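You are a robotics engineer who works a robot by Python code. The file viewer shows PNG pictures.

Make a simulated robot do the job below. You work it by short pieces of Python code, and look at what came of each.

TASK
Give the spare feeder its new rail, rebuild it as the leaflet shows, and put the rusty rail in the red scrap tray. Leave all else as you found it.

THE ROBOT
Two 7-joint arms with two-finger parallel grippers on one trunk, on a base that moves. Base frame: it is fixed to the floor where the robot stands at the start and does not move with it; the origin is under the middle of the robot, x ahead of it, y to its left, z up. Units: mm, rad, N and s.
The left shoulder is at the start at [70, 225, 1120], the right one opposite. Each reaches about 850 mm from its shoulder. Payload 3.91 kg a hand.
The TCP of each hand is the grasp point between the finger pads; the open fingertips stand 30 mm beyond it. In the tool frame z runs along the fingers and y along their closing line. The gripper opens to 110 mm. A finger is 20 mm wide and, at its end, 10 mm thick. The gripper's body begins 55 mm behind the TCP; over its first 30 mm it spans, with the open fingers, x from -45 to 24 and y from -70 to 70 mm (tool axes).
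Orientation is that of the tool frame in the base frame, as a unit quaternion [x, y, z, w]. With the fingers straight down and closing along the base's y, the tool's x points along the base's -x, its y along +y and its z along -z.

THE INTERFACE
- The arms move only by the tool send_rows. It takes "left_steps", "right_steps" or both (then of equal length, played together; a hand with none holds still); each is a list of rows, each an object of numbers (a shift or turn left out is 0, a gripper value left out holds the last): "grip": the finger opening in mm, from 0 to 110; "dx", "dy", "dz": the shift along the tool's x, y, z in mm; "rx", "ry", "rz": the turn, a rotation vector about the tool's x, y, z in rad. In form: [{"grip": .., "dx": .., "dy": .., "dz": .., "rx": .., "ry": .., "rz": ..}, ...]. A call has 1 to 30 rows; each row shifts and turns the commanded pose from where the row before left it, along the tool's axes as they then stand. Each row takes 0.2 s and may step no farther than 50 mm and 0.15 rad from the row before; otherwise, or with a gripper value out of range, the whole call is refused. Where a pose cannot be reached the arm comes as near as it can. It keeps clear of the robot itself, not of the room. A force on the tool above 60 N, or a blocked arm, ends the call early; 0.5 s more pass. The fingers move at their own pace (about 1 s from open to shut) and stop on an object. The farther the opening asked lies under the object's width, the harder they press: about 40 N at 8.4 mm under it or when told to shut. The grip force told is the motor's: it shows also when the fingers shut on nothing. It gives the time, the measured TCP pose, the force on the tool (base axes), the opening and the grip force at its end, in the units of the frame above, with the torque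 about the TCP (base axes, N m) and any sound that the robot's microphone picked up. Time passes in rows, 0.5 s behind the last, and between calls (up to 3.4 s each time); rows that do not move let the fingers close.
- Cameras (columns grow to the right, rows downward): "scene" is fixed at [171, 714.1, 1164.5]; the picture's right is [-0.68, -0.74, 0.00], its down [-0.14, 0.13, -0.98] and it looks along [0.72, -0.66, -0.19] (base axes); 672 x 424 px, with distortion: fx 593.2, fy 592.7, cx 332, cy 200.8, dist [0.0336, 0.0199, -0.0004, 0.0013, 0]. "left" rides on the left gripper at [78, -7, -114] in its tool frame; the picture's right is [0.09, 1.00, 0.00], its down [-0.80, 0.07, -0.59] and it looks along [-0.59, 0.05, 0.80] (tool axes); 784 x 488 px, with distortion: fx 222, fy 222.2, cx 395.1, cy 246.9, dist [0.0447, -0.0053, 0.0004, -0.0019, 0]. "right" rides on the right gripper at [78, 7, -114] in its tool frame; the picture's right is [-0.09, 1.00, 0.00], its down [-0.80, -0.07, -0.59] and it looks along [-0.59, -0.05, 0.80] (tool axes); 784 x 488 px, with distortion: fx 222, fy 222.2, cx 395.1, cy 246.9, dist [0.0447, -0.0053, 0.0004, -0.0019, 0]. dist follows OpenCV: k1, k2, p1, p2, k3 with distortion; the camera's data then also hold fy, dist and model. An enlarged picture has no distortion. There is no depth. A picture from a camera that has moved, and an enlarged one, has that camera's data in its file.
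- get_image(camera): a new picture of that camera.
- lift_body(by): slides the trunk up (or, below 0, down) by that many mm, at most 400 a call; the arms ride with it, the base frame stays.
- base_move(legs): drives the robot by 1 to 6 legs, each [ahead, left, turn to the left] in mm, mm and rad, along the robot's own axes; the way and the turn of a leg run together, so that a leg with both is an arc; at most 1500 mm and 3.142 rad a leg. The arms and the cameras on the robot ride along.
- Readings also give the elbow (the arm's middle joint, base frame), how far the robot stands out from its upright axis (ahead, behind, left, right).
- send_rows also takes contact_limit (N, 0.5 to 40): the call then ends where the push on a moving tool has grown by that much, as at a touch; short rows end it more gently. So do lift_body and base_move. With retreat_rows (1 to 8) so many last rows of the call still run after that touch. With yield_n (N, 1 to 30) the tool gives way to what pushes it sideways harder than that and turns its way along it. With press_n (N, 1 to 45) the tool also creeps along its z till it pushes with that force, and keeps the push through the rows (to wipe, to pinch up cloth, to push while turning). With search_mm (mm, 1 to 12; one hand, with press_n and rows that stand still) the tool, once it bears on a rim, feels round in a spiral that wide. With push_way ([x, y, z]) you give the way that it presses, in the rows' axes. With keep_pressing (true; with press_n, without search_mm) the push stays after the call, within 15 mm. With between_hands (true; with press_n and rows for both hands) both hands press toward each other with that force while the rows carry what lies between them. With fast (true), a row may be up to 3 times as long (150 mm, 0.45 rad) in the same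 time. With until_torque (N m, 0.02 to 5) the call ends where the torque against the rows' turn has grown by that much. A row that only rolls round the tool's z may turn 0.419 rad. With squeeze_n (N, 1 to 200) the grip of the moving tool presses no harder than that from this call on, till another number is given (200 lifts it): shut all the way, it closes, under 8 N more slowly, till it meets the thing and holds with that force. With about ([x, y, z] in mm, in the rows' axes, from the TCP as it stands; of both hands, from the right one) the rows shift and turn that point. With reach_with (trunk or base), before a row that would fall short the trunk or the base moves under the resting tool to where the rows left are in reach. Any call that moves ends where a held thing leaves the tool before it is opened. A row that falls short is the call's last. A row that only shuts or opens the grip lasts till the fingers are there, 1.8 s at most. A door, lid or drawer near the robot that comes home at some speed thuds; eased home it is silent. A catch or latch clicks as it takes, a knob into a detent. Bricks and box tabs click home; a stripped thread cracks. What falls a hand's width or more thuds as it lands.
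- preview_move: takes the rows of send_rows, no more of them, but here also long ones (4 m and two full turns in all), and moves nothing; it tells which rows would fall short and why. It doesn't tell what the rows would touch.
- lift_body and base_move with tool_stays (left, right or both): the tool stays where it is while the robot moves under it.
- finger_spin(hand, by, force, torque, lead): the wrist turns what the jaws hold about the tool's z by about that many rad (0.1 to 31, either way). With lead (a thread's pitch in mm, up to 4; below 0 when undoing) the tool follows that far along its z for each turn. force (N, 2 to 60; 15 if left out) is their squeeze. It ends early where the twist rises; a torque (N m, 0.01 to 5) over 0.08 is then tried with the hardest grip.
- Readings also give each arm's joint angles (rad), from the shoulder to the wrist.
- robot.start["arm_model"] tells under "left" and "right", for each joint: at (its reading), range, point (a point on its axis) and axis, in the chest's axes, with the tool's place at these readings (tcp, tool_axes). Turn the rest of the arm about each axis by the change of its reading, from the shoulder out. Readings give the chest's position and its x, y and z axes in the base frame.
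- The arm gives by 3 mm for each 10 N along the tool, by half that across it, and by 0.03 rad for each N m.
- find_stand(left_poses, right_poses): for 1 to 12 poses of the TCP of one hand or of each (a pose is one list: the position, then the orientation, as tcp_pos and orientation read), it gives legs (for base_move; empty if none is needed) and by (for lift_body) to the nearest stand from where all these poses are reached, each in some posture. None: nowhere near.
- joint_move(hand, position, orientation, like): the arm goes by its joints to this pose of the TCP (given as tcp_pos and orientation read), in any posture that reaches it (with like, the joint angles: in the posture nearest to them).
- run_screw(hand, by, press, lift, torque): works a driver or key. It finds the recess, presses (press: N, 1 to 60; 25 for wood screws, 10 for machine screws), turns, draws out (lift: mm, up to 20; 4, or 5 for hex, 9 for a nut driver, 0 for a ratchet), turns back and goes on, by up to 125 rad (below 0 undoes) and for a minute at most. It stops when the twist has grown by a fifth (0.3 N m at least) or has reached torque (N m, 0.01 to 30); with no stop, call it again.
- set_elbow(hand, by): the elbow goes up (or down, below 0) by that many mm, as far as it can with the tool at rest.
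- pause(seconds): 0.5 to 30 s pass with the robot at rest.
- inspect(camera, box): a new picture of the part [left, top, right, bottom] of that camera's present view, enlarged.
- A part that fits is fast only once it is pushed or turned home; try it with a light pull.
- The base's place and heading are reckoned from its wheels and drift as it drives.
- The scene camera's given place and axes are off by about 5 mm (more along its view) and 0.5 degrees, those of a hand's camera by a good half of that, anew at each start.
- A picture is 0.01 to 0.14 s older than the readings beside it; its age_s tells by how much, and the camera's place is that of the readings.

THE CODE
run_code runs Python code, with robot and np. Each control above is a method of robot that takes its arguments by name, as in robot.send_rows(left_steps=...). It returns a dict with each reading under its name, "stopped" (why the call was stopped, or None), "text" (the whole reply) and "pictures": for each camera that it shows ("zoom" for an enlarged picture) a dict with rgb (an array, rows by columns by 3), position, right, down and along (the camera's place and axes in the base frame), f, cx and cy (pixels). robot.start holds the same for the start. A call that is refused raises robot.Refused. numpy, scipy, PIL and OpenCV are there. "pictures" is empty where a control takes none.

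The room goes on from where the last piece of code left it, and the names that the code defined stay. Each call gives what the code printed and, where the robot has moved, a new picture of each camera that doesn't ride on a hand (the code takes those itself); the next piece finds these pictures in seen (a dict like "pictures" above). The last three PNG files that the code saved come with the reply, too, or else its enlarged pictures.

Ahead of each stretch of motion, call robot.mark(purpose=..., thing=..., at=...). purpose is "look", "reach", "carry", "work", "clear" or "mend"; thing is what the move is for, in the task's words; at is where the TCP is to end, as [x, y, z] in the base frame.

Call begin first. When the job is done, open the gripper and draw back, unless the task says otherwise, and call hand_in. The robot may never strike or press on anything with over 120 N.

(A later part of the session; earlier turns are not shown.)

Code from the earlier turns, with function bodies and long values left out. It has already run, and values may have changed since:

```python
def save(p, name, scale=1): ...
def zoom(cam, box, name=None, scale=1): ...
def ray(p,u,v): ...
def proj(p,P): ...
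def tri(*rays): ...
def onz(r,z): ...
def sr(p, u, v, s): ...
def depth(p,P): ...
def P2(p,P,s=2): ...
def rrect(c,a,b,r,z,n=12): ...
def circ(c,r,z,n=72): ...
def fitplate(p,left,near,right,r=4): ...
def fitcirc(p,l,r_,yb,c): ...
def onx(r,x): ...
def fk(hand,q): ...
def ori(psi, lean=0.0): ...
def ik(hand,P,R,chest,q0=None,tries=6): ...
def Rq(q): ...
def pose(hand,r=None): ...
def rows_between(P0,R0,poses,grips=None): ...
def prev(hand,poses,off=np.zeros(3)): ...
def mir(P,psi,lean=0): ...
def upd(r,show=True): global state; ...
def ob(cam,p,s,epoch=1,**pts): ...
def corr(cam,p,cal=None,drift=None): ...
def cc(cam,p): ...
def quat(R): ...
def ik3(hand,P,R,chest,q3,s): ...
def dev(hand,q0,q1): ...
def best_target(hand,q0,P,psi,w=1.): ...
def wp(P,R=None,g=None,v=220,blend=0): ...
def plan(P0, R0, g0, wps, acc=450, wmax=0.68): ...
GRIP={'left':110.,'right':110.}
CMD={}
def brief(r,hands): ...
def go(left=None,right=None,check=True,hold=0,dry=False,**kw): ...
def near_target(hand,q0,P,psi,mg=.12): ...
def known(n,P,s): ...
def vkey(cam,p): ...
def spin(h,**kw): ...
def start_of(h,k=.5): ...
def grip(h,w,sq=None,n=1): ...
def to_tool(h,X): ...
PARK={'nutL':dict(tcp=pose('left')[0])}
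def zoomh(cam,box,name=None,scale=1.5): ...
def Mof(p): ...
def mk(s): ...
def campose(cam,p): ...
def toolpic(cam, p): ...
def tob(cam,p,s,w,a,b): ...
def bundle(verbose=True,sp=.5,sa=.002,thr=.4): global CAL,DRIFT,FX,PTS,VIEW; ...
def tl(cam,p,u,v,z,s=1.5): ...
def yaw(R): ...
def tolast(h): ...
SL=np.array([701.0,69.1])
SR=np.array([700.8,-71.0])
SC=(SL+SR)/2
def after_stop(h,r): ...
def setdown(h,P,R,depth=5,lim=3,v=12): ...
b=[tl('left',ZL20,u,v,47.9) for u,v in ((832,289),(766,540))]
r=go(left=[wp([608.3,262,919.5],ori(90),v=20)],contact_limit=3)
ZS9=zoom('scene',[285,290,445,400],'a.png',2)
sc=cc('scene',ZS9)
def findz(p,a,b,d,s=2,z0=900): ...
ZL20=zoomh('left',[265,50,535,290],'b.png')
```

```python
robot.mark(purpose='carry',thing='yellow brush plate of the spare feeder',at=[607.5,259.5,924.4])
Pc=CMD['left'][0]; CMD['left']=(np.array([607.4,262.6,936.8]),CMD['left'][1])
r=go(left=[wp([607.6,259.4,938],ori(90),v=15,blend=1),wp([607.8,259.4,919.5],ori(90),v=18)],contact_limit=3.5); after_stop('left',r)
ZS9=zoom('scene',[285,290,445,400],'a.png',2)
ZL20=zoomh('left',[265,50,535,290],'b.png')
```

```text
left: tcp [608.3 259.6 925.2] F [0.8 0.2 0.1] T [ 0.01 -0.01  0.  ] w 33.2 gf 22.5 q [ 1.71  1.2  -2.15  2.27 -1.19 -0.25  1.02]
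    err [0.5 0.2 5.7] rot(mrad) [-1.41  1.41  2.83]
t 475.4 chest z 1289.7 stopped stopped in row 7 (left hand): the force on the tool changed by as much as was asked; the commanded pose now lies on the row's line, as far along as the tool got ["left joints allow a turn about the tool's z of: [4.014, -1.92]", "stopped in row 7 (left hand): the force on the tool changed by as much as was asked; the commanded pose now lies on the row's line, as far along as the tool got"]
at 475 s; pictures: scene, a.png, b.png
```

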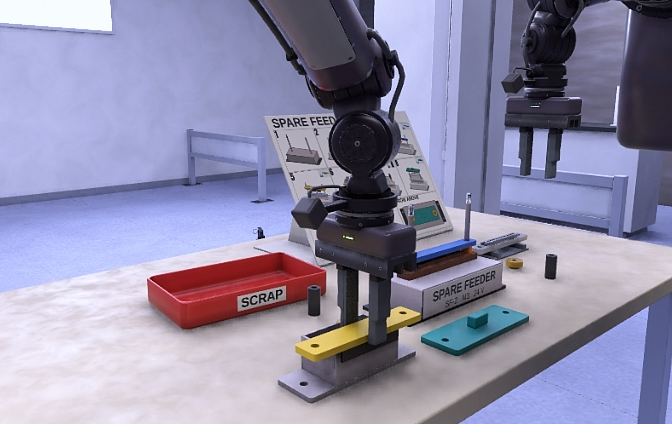

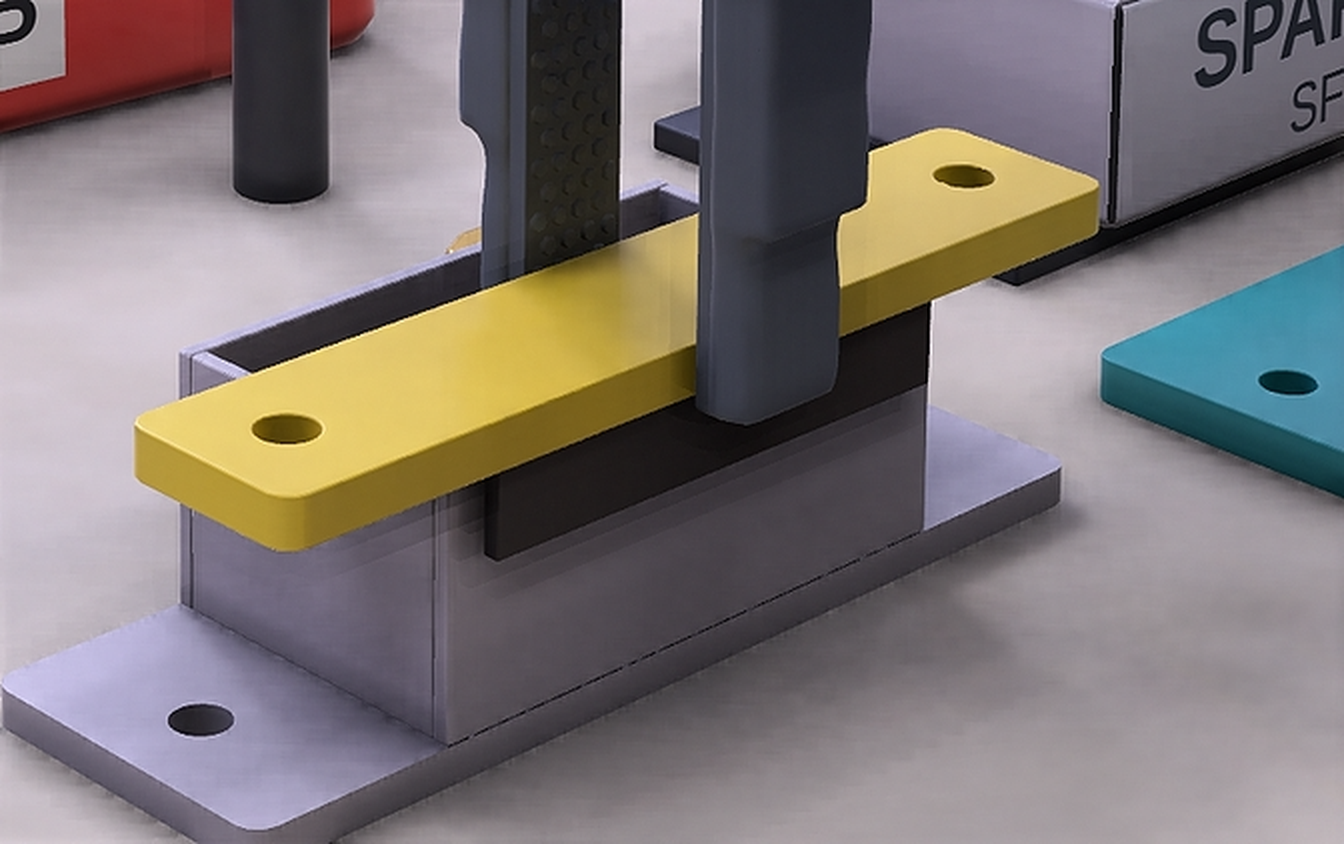

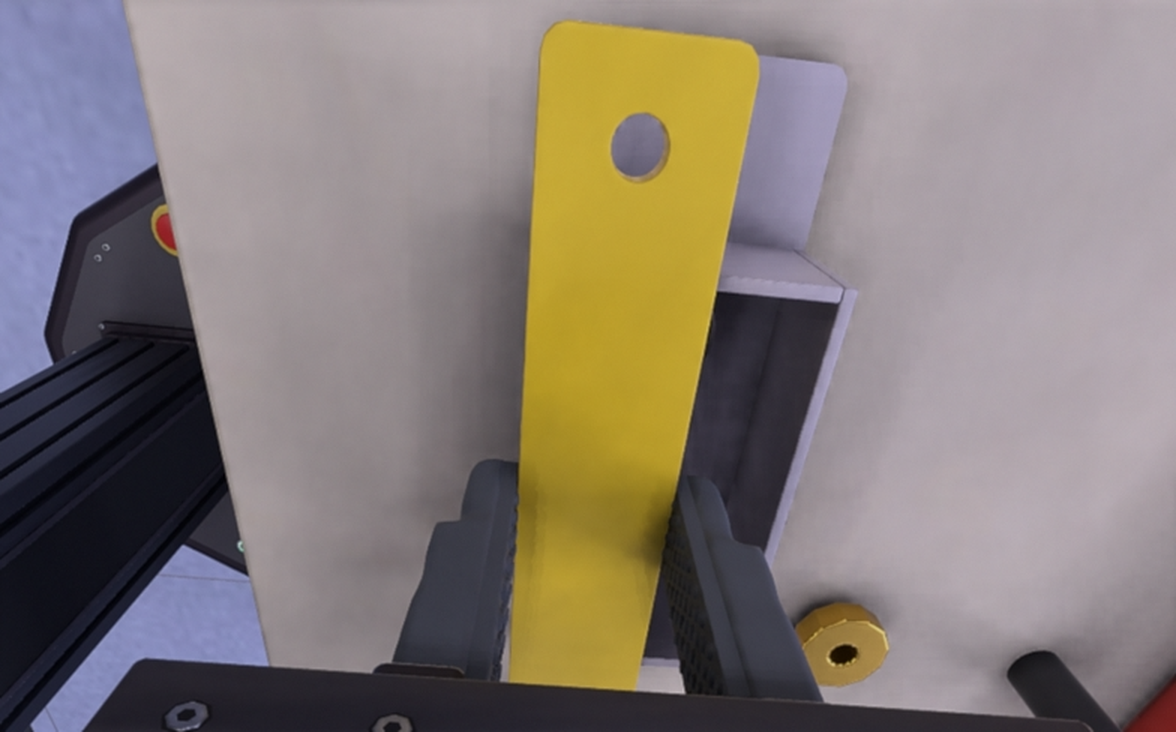

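```python
PARK['yellow']=dict(tcp=CMD['left'][0],meas=pose('left')[0])
robot.mark(purpose='clear',thing='yellow brush plate of the spare feeder',at=[720,250,1050])
grip('left',48)
robot.mark(purpose='reach',thing='blue bar of the spare feeder',at=[*SC,950])
P=CMD['left'][0]
r=go(left=[wp([P[0],P[1],960],ori(90),v=100,blend=15),wp([720,250,1050],ori(90),g=42)],right=[wp([*SC,1052],ori(90),g=36,blend=25),wp([*SC,950],ori(90),v=100)])
ZR19=zoomh('right',[255,50,525,290],'b.png')
ZS9=zoom('scene',[285,200,525,400],'a.png',2)
```

```text
left: tcp [608.7 259.4 926.2] F [-0.8  0.6 -0.3] T [0.02 0.02 0.  ] w 48.1 gf 0.0 q [ 1.71  1.2  -2.15  2.27 -1.19 -0.24  1.02]
    err [0.9 0.  1. ] rot(mrad) [-1.41  1.41  0.  ]
t 476.2 chest z 1289.8 stopped None ['left_mean force: [0.33, -0.12, -0.72]', 'right_mean force: [-0.06, -0.07, 0.14]', "left joints allow a turn about the tool's z of: [4.014, -1.92]"]
left: tcp [ 719.8  247.7 1052. ] F [-0.4 -0.3  0.3] T [ 0.02 -0.01  0.01] w 42.2 gf 0.0 q [ 2.08  0.96 -2.1   2.03 -1.35  0.2   1.02]
    err [-0.2 -2.3  2. ] rot(mrad) [ 1.41 -4.24  0.  ]
right: tcp [701.7  -0.4 950.5] F [-0.5  0.2  0. ] T [ 0.   -0.02  0.03] w 35.9 gf 0.1 q [ 1.77  0.16 -2.04  1.76 -1.11  0.11 -1.57]
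    err [0.8  0.55 0.5 ] rot(mrad) [-1.41 -4.24  2.83]
t 479.8 chest z 1290.5 stopped None ["left joints allow a turn about the tool's z of: [4.014, -1.92]", "right joints allow a turn about the tool's z of: [4.712, -1.745]"]
at 480 s; pictures: scene, b.png, a.png
```

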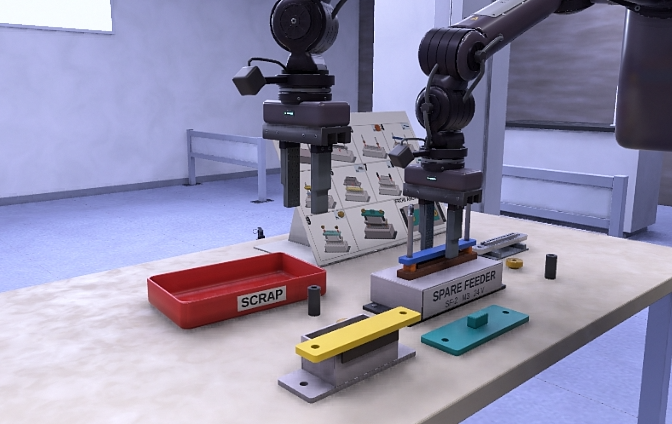

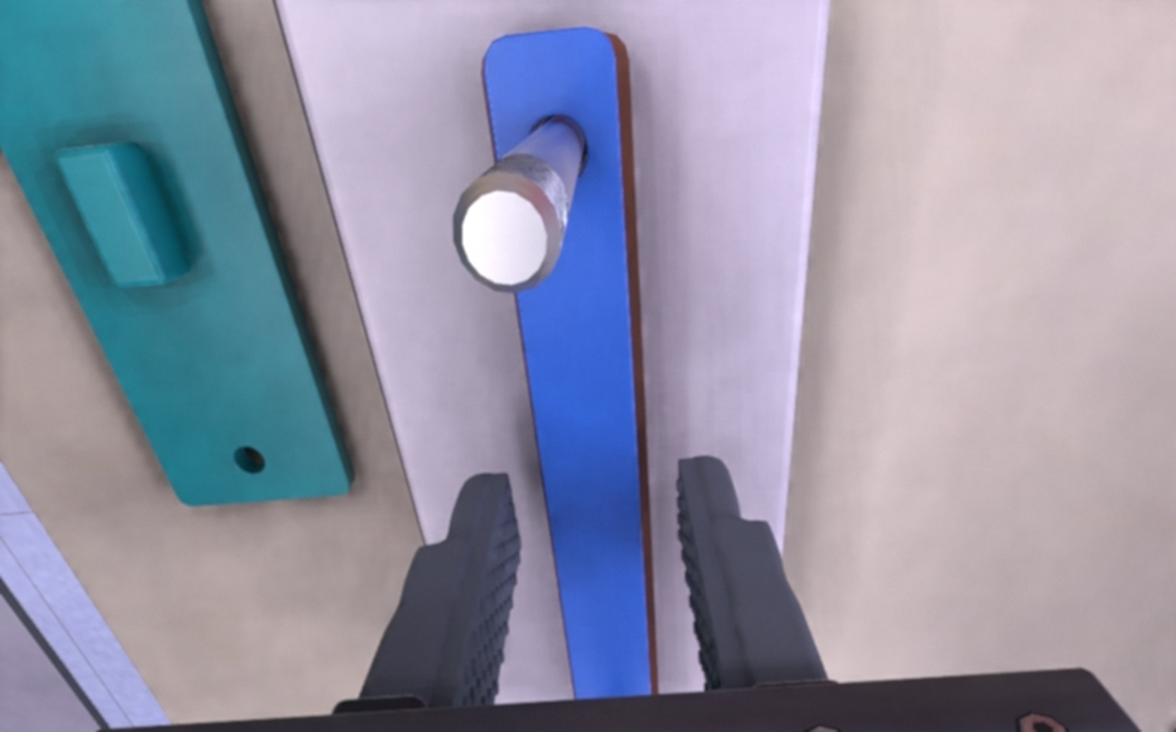

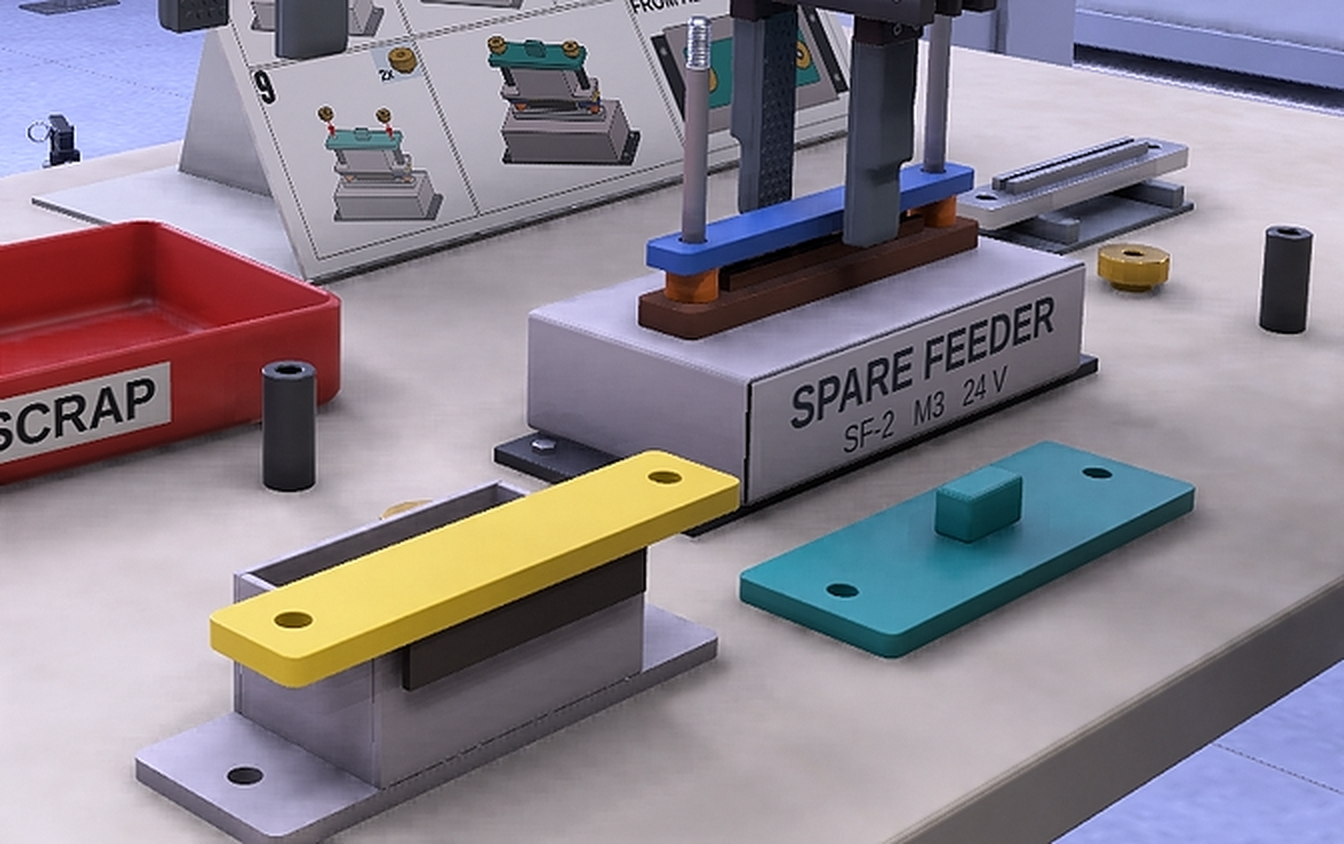

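```python
print('stud',tl('right',ZR19,504,238,-56.7),'bar',[tl('right',ZR19,u,v,20.3) for u,v in ((484,70),(617,62),(574,690),(650,688))])
def close_at(h,P,R,sq):
    P0,R0=start_of(h); rows=rows_between(P0,R0,[(np.array(P,float),R)])+[dict(grip=0.)]
    r=upd(robot.send_rows(**{h+'_steps':rows},squeeze_n=sq),False); CMD[h]=(np.array(P,float),R); GRIP[h]=0; brief(r,[h]); return r
close_at('right',[*SC,953.3],ori(90),25)
ZS10=zoom('scene',[410,220,480,264],'a.png',2)
robot.mark(purpose='carry',thing='blue bar of the spare feeder',at=[580,-125,881.7])
r=go(right=[wp([*SC,1056],ori(90),v=80,blend=10),wp([625,-100,1045],ori(90),blend=45),wp([580,-125,960],ori(90),blend=30),wp([580,-125,888],ori(90))])
ZR20=zoomh('right',[255,50,525,290],'b.png')
```

```text
stud [ 68.68  -0.09 -56.7 ] bar [array([80.1, -9.7, 20.3]), array([79.3 , 10.32, 20.3 ]), array([-48.89, -10.46,  20.3 ]), array([-49.97,   9.3 ,  20.3 ])]
right: tcp [702.4  -1.9 953.2] F [ 0.  -0.3 -0.2] T [ 0.01  0.03 -0.04] w 19.1 gf 22.3 q [ 1.78  0.16 -2.03  1.75 -1.12  0.12 -1.57]
    err [ 1.5  -0.95 -0.1 ] rot(mrad) [-8.49  2.83  2.83]
t 481.3 chest z 1290.5 stopped None ["right joints allow a turn about the tool's z of: [4.712, -1.745]"]
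right: tcp [ 579.  -124.3  887.7] F [-0.8  0.3 -1. ] T [-0.02  0.    0.  ] w 19.1 gf 22.3 q [ 1.66  0.53 -2.24  2.23 -1.01 -0.3  -1.57]
    err [-1.   0.7 -0.3] rot(mrad) [0.   0.   1.41]
t 484.8 chest z 1289.8 stopped None ["right joints allow a turn about the tool's z of: [4.712, -1.571]"]
at 485 s; pictures: scene, a.png, b.png
```

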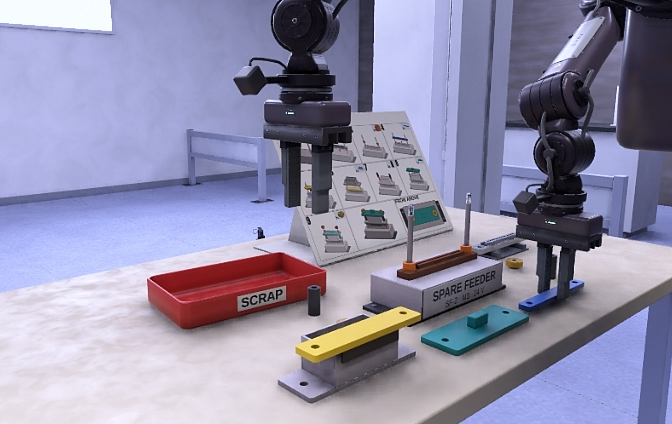

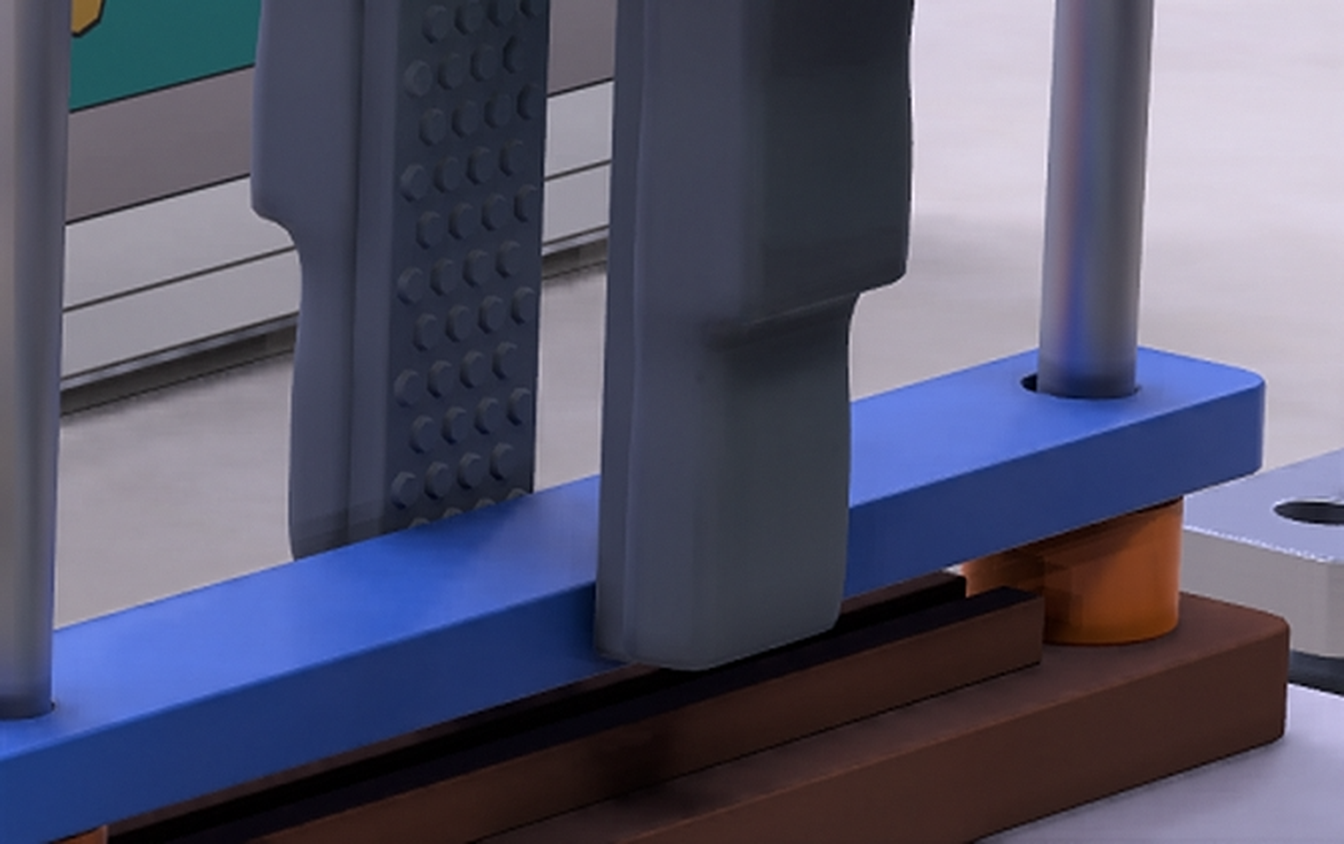

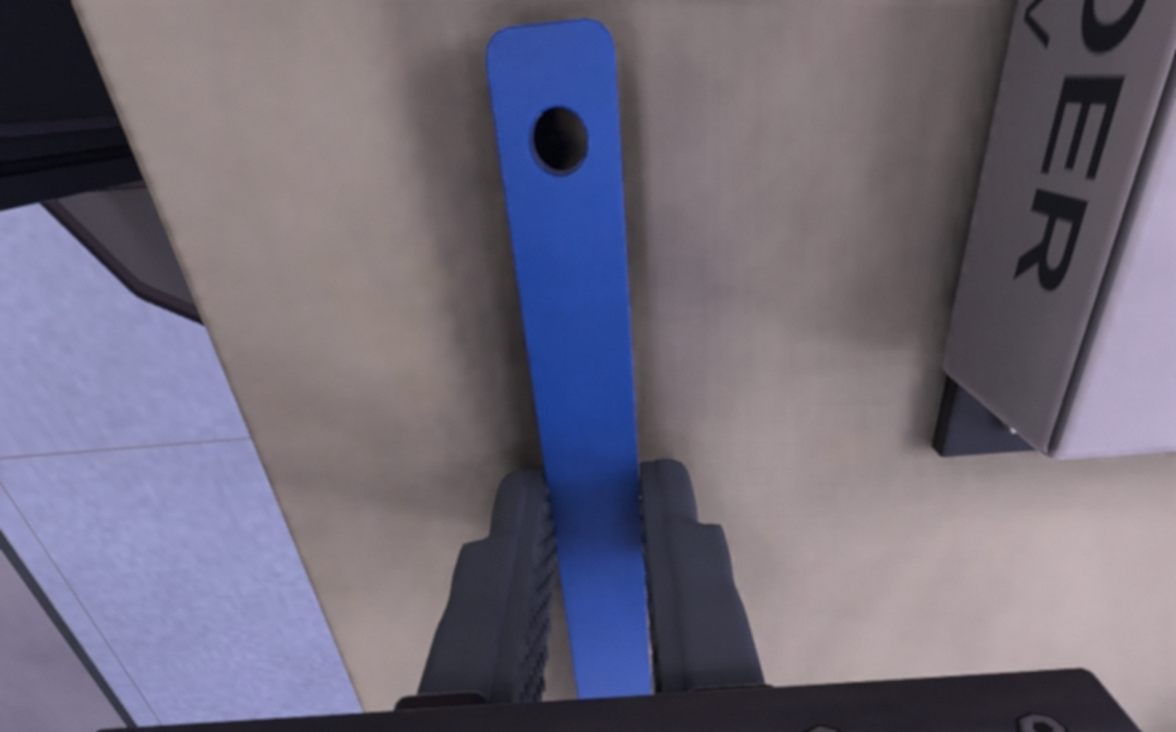

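```python
print('hole',tl('right',ZR20,560,141,22.8))
r=setdown('right',[580,-125,881],ori(90))
PARK['blue']=dict(tcp=CMD['right'][0],meas=pose('right')[0])
robot.mark(purpose='clear',thing='blue bar of the spare feeder',at=[580,-125,920])
grip('right',34)
RS=ori(90,-30); DY=11.54
robot.mark(purpose='reach',thing='left orange spacer of the spare feeder',at=[SL[0],SL[1]-DY,943.3])
P=CMD['right'][0]
r=go(right=[wp([P[0],P[1],915],ori(90),v=120,blend=15),wp([625,-70,1055],ori(90,-10),blend=45),wp([SL[0],SL[1]-DY,1056],RS,blend=20),wp([SL[0],SL[1]-DY,955],RS,v=100)])
if r is not None:
    ZR21=zoomh('right',[305,150,465,280],'b.png')
    ZS10=zoom('scene',[380,170,540,290],'a.png',2)
```

```text
hole [70.09  0.47 22.8 ]
right: tcp [ 580.9 -125.2  881.5] F [-0.7  0.2 -0.2] T [-0.08 -0.01  0.01] w 19.1 gf 22.6 q [ 1.64  0.53 -2.24  2.21 -1.   -0.31 -1.58]
    err [ 0.9 -0.2  5.5] rot(mrad) [-2.83 -2.83  2.83]
t 486.2 chest z 1289.8 stopped stopped in row 5 (right hand): the force on the tool changed by as much as was asked; the commanded pose now lies on the row's line, as far along as the tool got ["right joints allow a turn about the tool's z of: [4.712, -1.571]", "stopped in row 5 (right hand): the force on the tool changed by as much as was asked; the commanded pose now lies on the row's line, as far along as the tool got"]
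right: tcp [ 580.5 -124.7  881.1] F [-0.8 -1.   0.8] T [-0.04  0.02  0.01] w 34.2 gf 0.1 q [ 1.64  0.53 -2.24  2.21 -1.   -0.31 -1.58]
    err [ 0.5  0.3 -0.4] rot(mrad) [-4.24 -1.41  2.83]
t 486.7 chest z 1289.8 stopped None ['left_mean force: [-0.05, -0.04, 0.03]', 'right_mean force: [0.01, -0.2, 0.31]', "right joints allow a turn about the tool's z of: [4.712, -1.571]"]
right: tcp [700.9  57.2 954.2] F [0.5 0.2 0.7] T [ 0.    0.01 -0.05] w 34.2 gf 0.0 q [ 1.59  0.43 -1.96  1.85 -0.68  0.01 -1.76]
    err [-0.1  -0.36 -0.8 ] rot(mrad) [ 1.34  2.1  -2.37]
t 490.1 chest z 1292.0 stopped None ["right joints allow a turn about the tool's z of: [5.061, -1.571]"]
at 490 s; pictures: scene, b.png, a.png
```

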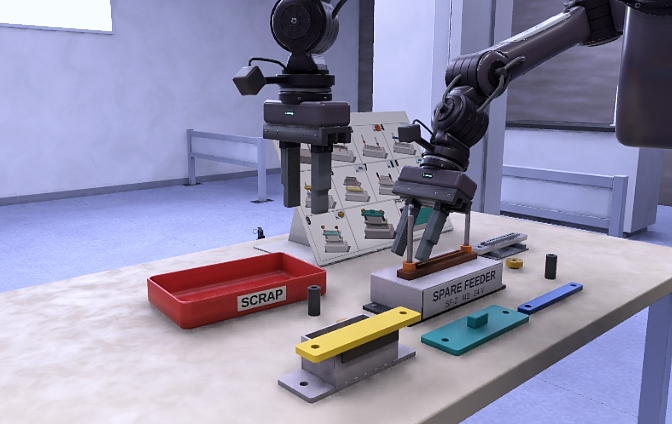

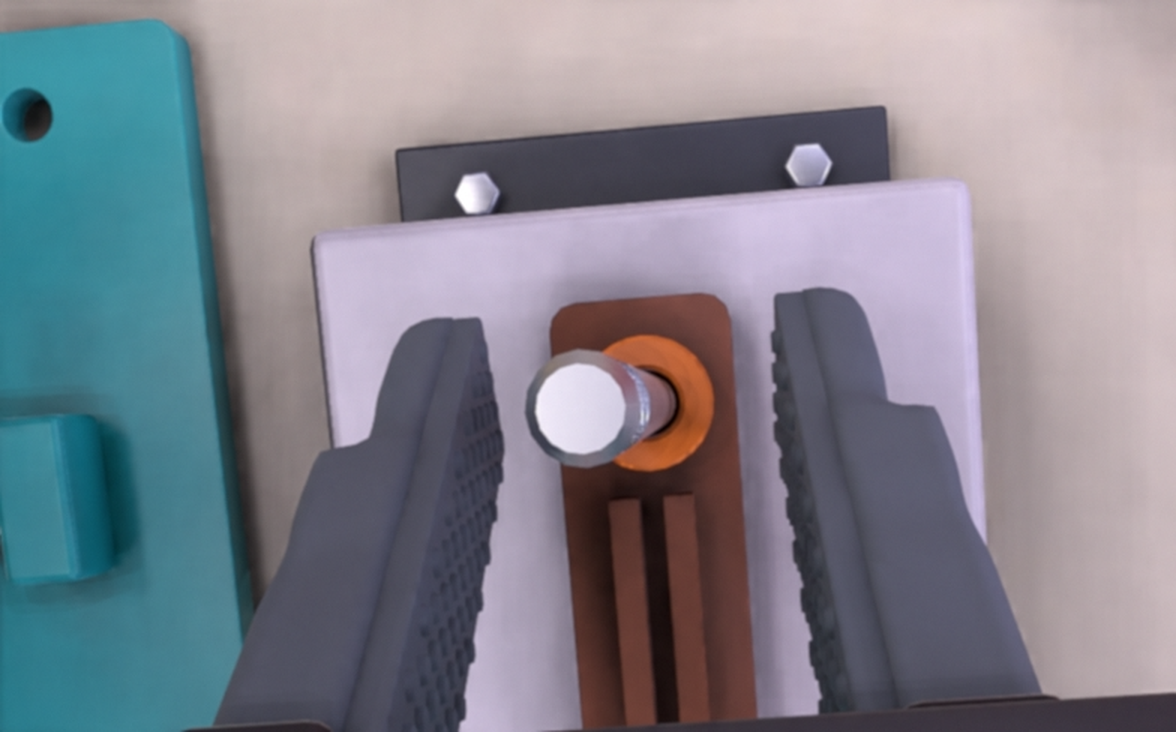

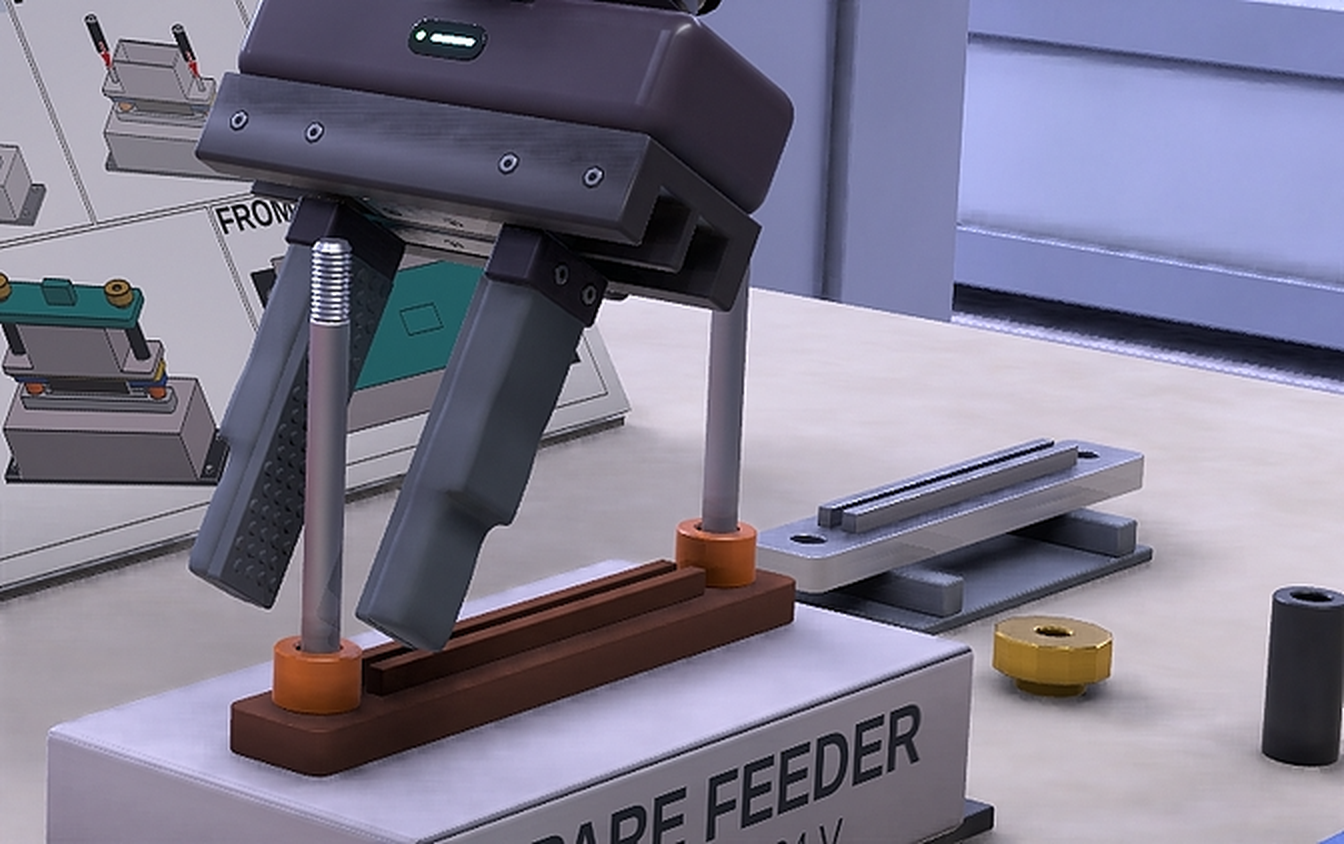

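```python
def rel(cam,p,u,v,dz,R=None,s=1.5):
    R=p['tcp'][1] if R is None else R
    o,d=sr(toolpic(cam,p),u,v,s); return onz((R@o,R@d),dz)
print('spacer',rel('right',ZR21,649,402,922.6-954.5,RS),'stud',rel('right',ZR21,581,408,1007.4-954.5,RS))
r=go(right=[wp([SL[0],SL[1]-DY,943.6],RS,v=40)])
grip('right',0,15)
ZR22=zoomh('right',[305,150,465,280],'b.png')
ZS10=zoom('scene',[385,235,445,273],'a.png',2)
```

```text
spacer [  1.33  11.2  -31.9 ] stud [-0.03 10.97 52.9 ]
right: tcp [701.5  57.3 945.8] F [ 0.5  0.1 -0.7] T [-0.02  0.01 -0.04] w 34.2 gf 0.1 q [ 1.58  0.42 -1.98  1.83 -0.67  0.01 -1.78]
    err [ 0.5  -0.26  2.2 ] rot(mrad) [ 1.34  2.1  -2.37]
t 490.7 chest z 1292.0 stopped None ["right joints allow a turn about the tool's z of: [5.236, -1.571]"]
right: tcp [701.   57.2 945.8] F [-1.2 -0.2  2.9] T [-0.01  0.04  0.01] w 17.2 gf 12.1 q [ 1.57  0.43 -1.98  1.83 -0.66  0.01 -1.78]
    err [ 0.   -0.36  2.2 ] rot(mrad) [ 5.8   0.37 -1.37]
t 492.9 chest z 1292.4 stopped None ['left_mean force: [0.1, 0.04, -0.12]', 'right_mean force: [-0.19, -0.12, 0.72]', "right joints allow a turn about the tool's z of: [5.236, -1.571]"]
at 493 s; pictures: scene, b.png, a.png
```

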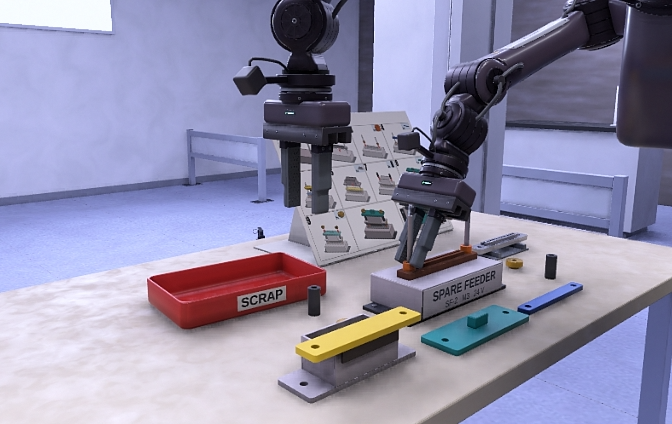

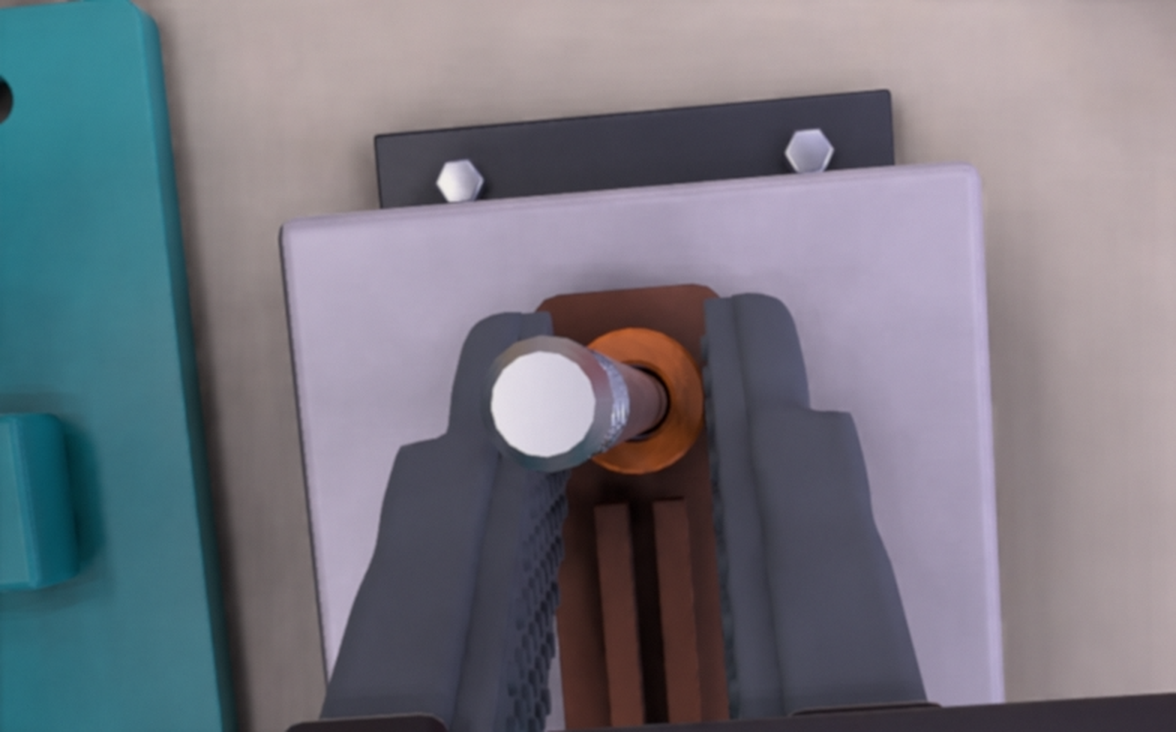

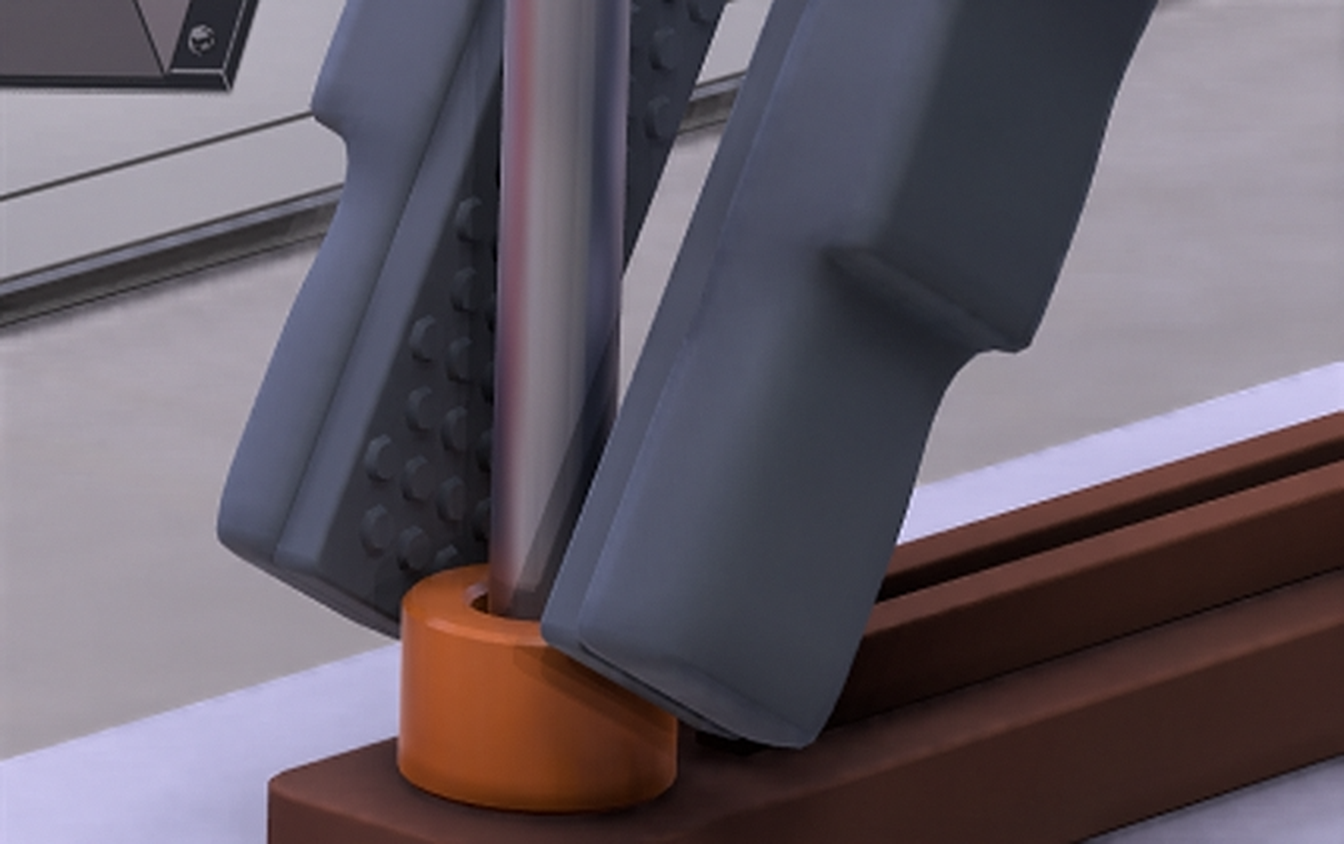

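```python
robot.mark(purpose='carry',thing='left orange spacer of the spare feeder',at=[800,-115,885.5])
CMD['right']=(np.array([701,57.4,945.]),RS)
r=go(right=[wp([SL[0]+.2,SL[1]-DY,1058],RS,g=0,v=70,blend=10),wp([800,-115,1045],RS,blend=55),wp([800,-115,892],RS)],squeeze_n=22)
ZR22=zoomh('right',[305,150,465,280],'b.png')
```

```text
right: tcp [ 799.8 -114.   890.3] F [ 0.1  0.5 -0.2] T [ 0.02 -0.02  0.  ] w 17.1 gf 19.5 q [ 1.54  0.69 -2.09  1.54 -0.62  0.33 -2.23]
    err [-0.2  1.  -1.7] rot(mrad) [ 1.71 -3.73 -2.47]
t 497.5 chest z 1289.1 stopped None ["right joints allow a turn about the tool's z of: [5.76, -1.047]"]
at 498 s; pictures: scene, b.png
```

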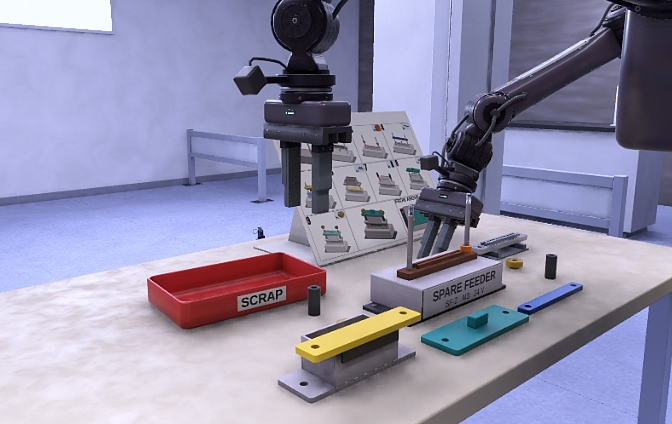

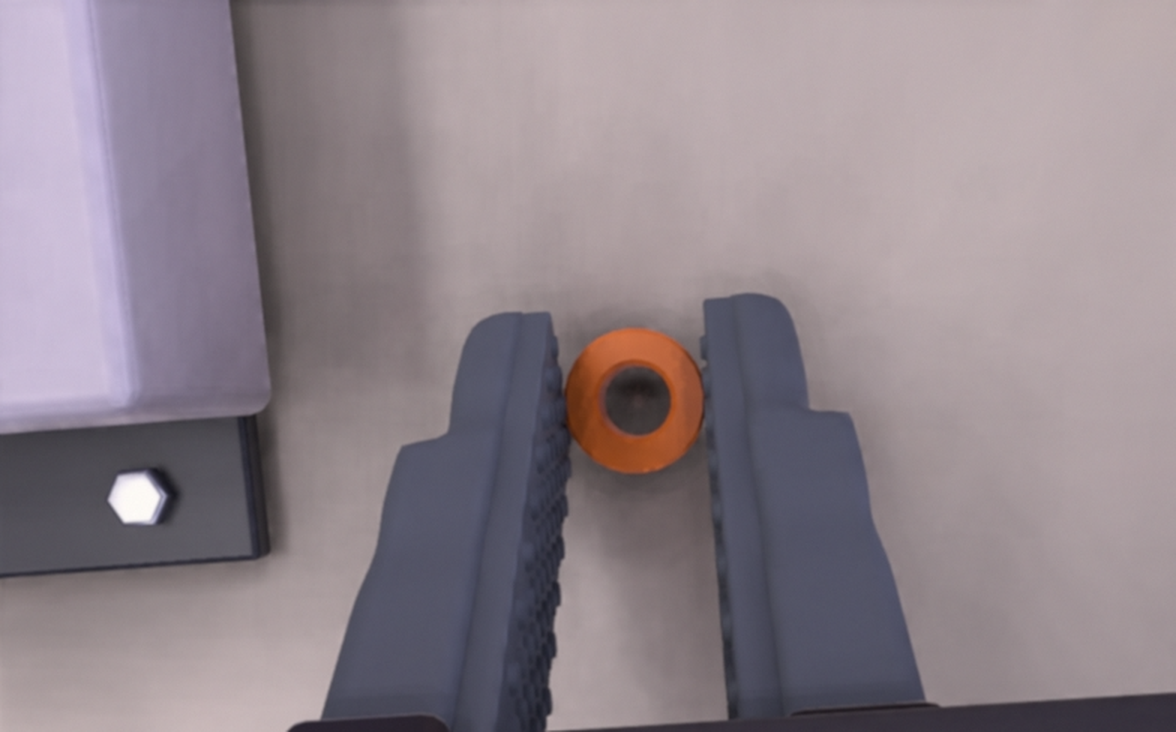

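```python
r=setdown('right',[800,-115,885],RS)
PARK['spL']=dict(tcp=CMD['right'][0],meas=pose('right')[0])
robot.mark(purpose='clear',thing='left orange spacer of the spare feeder',at=[800,-115,920])
grip('right',32)
robot.mark(purpose='reach',thing='right orange spacer of the spare feeder',at=[SR[0],SR[1]-DY,943.5])
P=CMD['right'][0]
r=go(right=[wp([P[0],P[1],915],RS,v=120,blend=10),wp([790,-110,1056],RS,blend=35),wp([SR[0]+.5,SR[1]-DY,1058],RS,blend=20),wp([SR[0]+.5,SR[1]-DY,945],RS,v=100)])
ZR21=zoomh('right',[305,150,465,280],'b.png')
ZS10=zoom('scene',[435,225,505,269],'a.png',2)
```

```text
right: tcp [ 799.3 -114.8  884.7] F [-0.4  0.6  0. ] T [0.02 0.03 0.  ] w 17.1 gf 19.3 q [ 1.52  0.68 -2.09  1.53 -0.61  0.32 -2.23]
    err [-0.7  0.2  4.7] rot(mrad) [ 1.34 -1.37 -0.37]
t 499.0 chest z 1289.1 stopped stopped in row 5 (right hand): the force on the tool changed by as much as was asked; the commanded pose now lies on the row's line, as far along as the tool got ["right joints allow a turn about the tool's z of: [5.76, -1.047]", "stopped in row 5 (right hand): the force on the tool changed by as much as was asked; the commanded pose now lies on the row's line, as far along as the tool got"]
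right: tcp [ 799.6 -115.3  885.1] F [-1.   0.   0.1] T [ 0.   -0.04 -0.02] w 32.0 gf 0.1 q [ 1.53  0.68 -2.09  1.52 -0.61  0.33 -2.23]
    err [-0.4 -0.3  0.4] rot(mrad) [ 1.34 -1.37 -0.37]
t 499.8 chest z 1289.1 stopped None ['left_mean force: [0.11, -0.18, -0.29]', 'right_mean force: [-0.19, -0.13, -0.22]', "right joints allow a turn about the tool's z of: [5.76, -1.047]"]
right: tcp [699.9 -83.2 945.7] F [ 0.   0.2 -0.2] T [0.   0.02 0.01] w 32.0 gf 0.0 q [ 1.65  0.86 -2.07  2.   -0.68  0.11 -2.05]
    err [-1.4  -0.66  0.7 ] rot(mrad) [ 1.34 -1.37 -0.37]
t 503.1 chest z 1287.8 stopped None ["right joints allow a turn about the tool's z of: [5.236, -1.047]"]
at 503 s; pictures: scene, b.png, a.png
```

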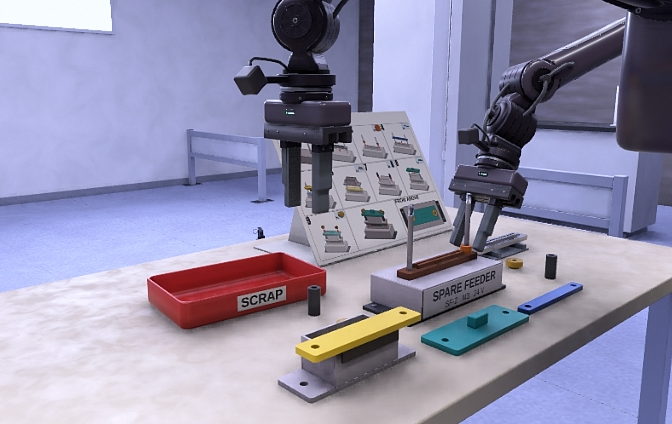

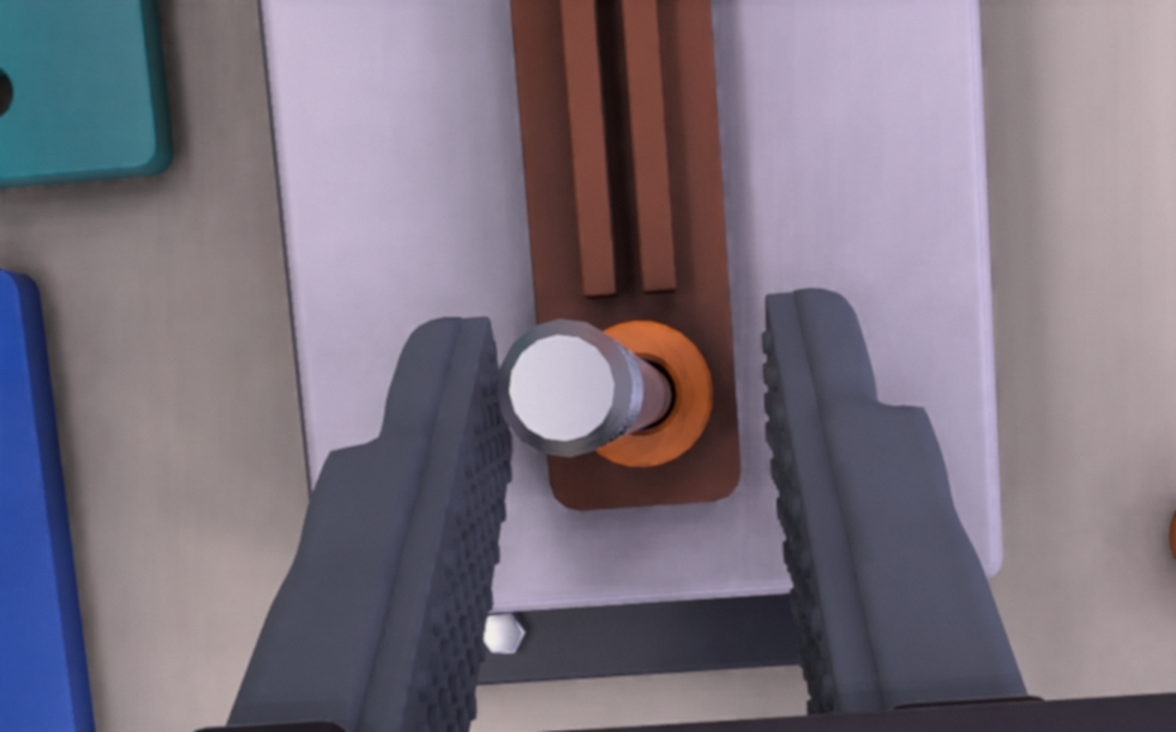

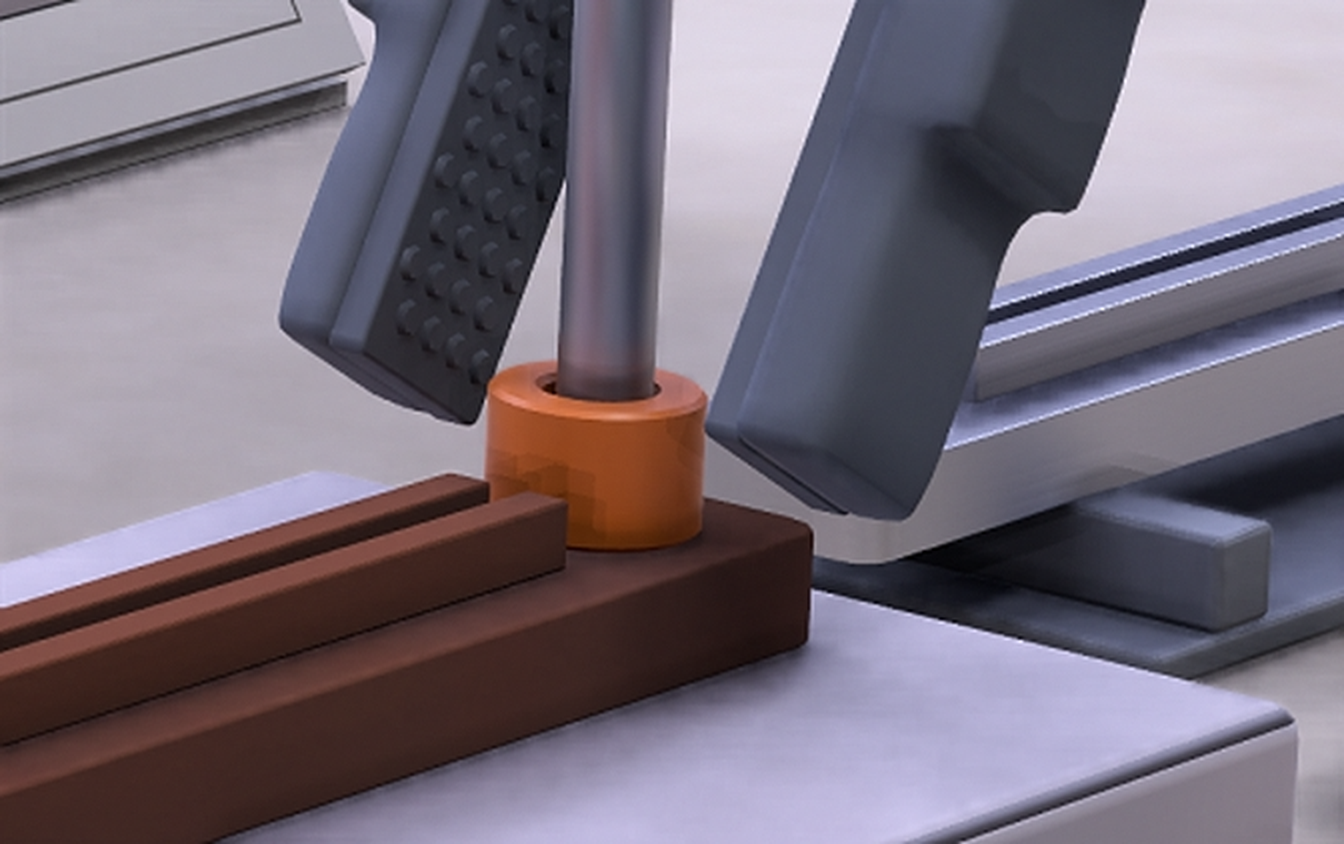

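```python
print('spacer',rel('right',ZR21,644,394,922.6-945.8,RS),'stud',rel('right',ZR21,561,388,1007.4-945.8,RS))
CMD['right']=(np.array([700.2,-83.1,945.7]),RS)
close_at('right',[701.0,-82.4,944],RS,22)
robot.mark(purpose='carry',thing='right orange spacer of the spare feeder',at=[800,-165,884])
r=go(right=[wp([701.0,-82.4,1058],RS,v=70,blend=10),wp([800,-165,1045],RS,blend=55),wp([800,-165,891],RS)])
ZR22=zoomh('right',[305,120,465,280],'b.png')
r=setdown('right',[800,-165,884],RS)
PARK['spR']=dict(tcp=CMD['right'][0],meas=pose('right')[0])
```

```text
spacer [  1.1   12.22 -23.2 ] stud [-0.31 12.19 61.6 ]
right: tcp [700.8 -82.7 944.1] F [-0.4 -0.7  0.5] T [ 0.04 -0.01  0.01] w 17.1 gf 19.5 q [ 1.65  0.85 -2.06  2.   -0.69  0.11 -2.05]
    err [-0.2 -0.3  0.1] rot(mrad) [-0.03  5.46  1.46]
t 504.5 chest z 1287.8 stopped None ["right joints allow a turn about the tool's z of: [5.236, -1.047]"]
right: tcp [ 801.8 -165.   891.1] F [ 0.  -0.5 -0.2] T [ 0.02  0.02 -0.02] w 17.1 gf 19.3 q [ 1.55  0.78 -2.1   1.52 -0.65  0.38 -2.33]
    err [1.8 0.  0.1] rot(mrad) [-1.39 -2.1   2.37]
t 508.1 chest z 1289.1 stopped None ["right joints allow a turn about the tool's z of: [5.76, -0.873]"]
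right: tcp [ 800.4 -163.6  883.4] F [-0.2  0.5 -0.1] T [0.   0.   0.04] w 17.1 gf 19.2 q [ 1.54  0.78 -2.1   1.51 -0.64  0.38 -2.33]
    err [0.4 1.4 4.4] rot(mrad) [-1.39 -2.1   2.37]
t 509.7 chest z 1289.1 stopped stopped in row 5 (right hand): the force on the tool changed by as much as was asked; the commanded pose now lies on the row's line, as far along as the tool got ["right joints allow a turn about the tool's z of: [5.76, -0.873]", "stopped in row 5 (right hand): the force on the tool changed by as much as was asked; the commanded pose now lies on the row's line, as far along as the tool got"]
at 510 s; pictures: scene, b.png
```

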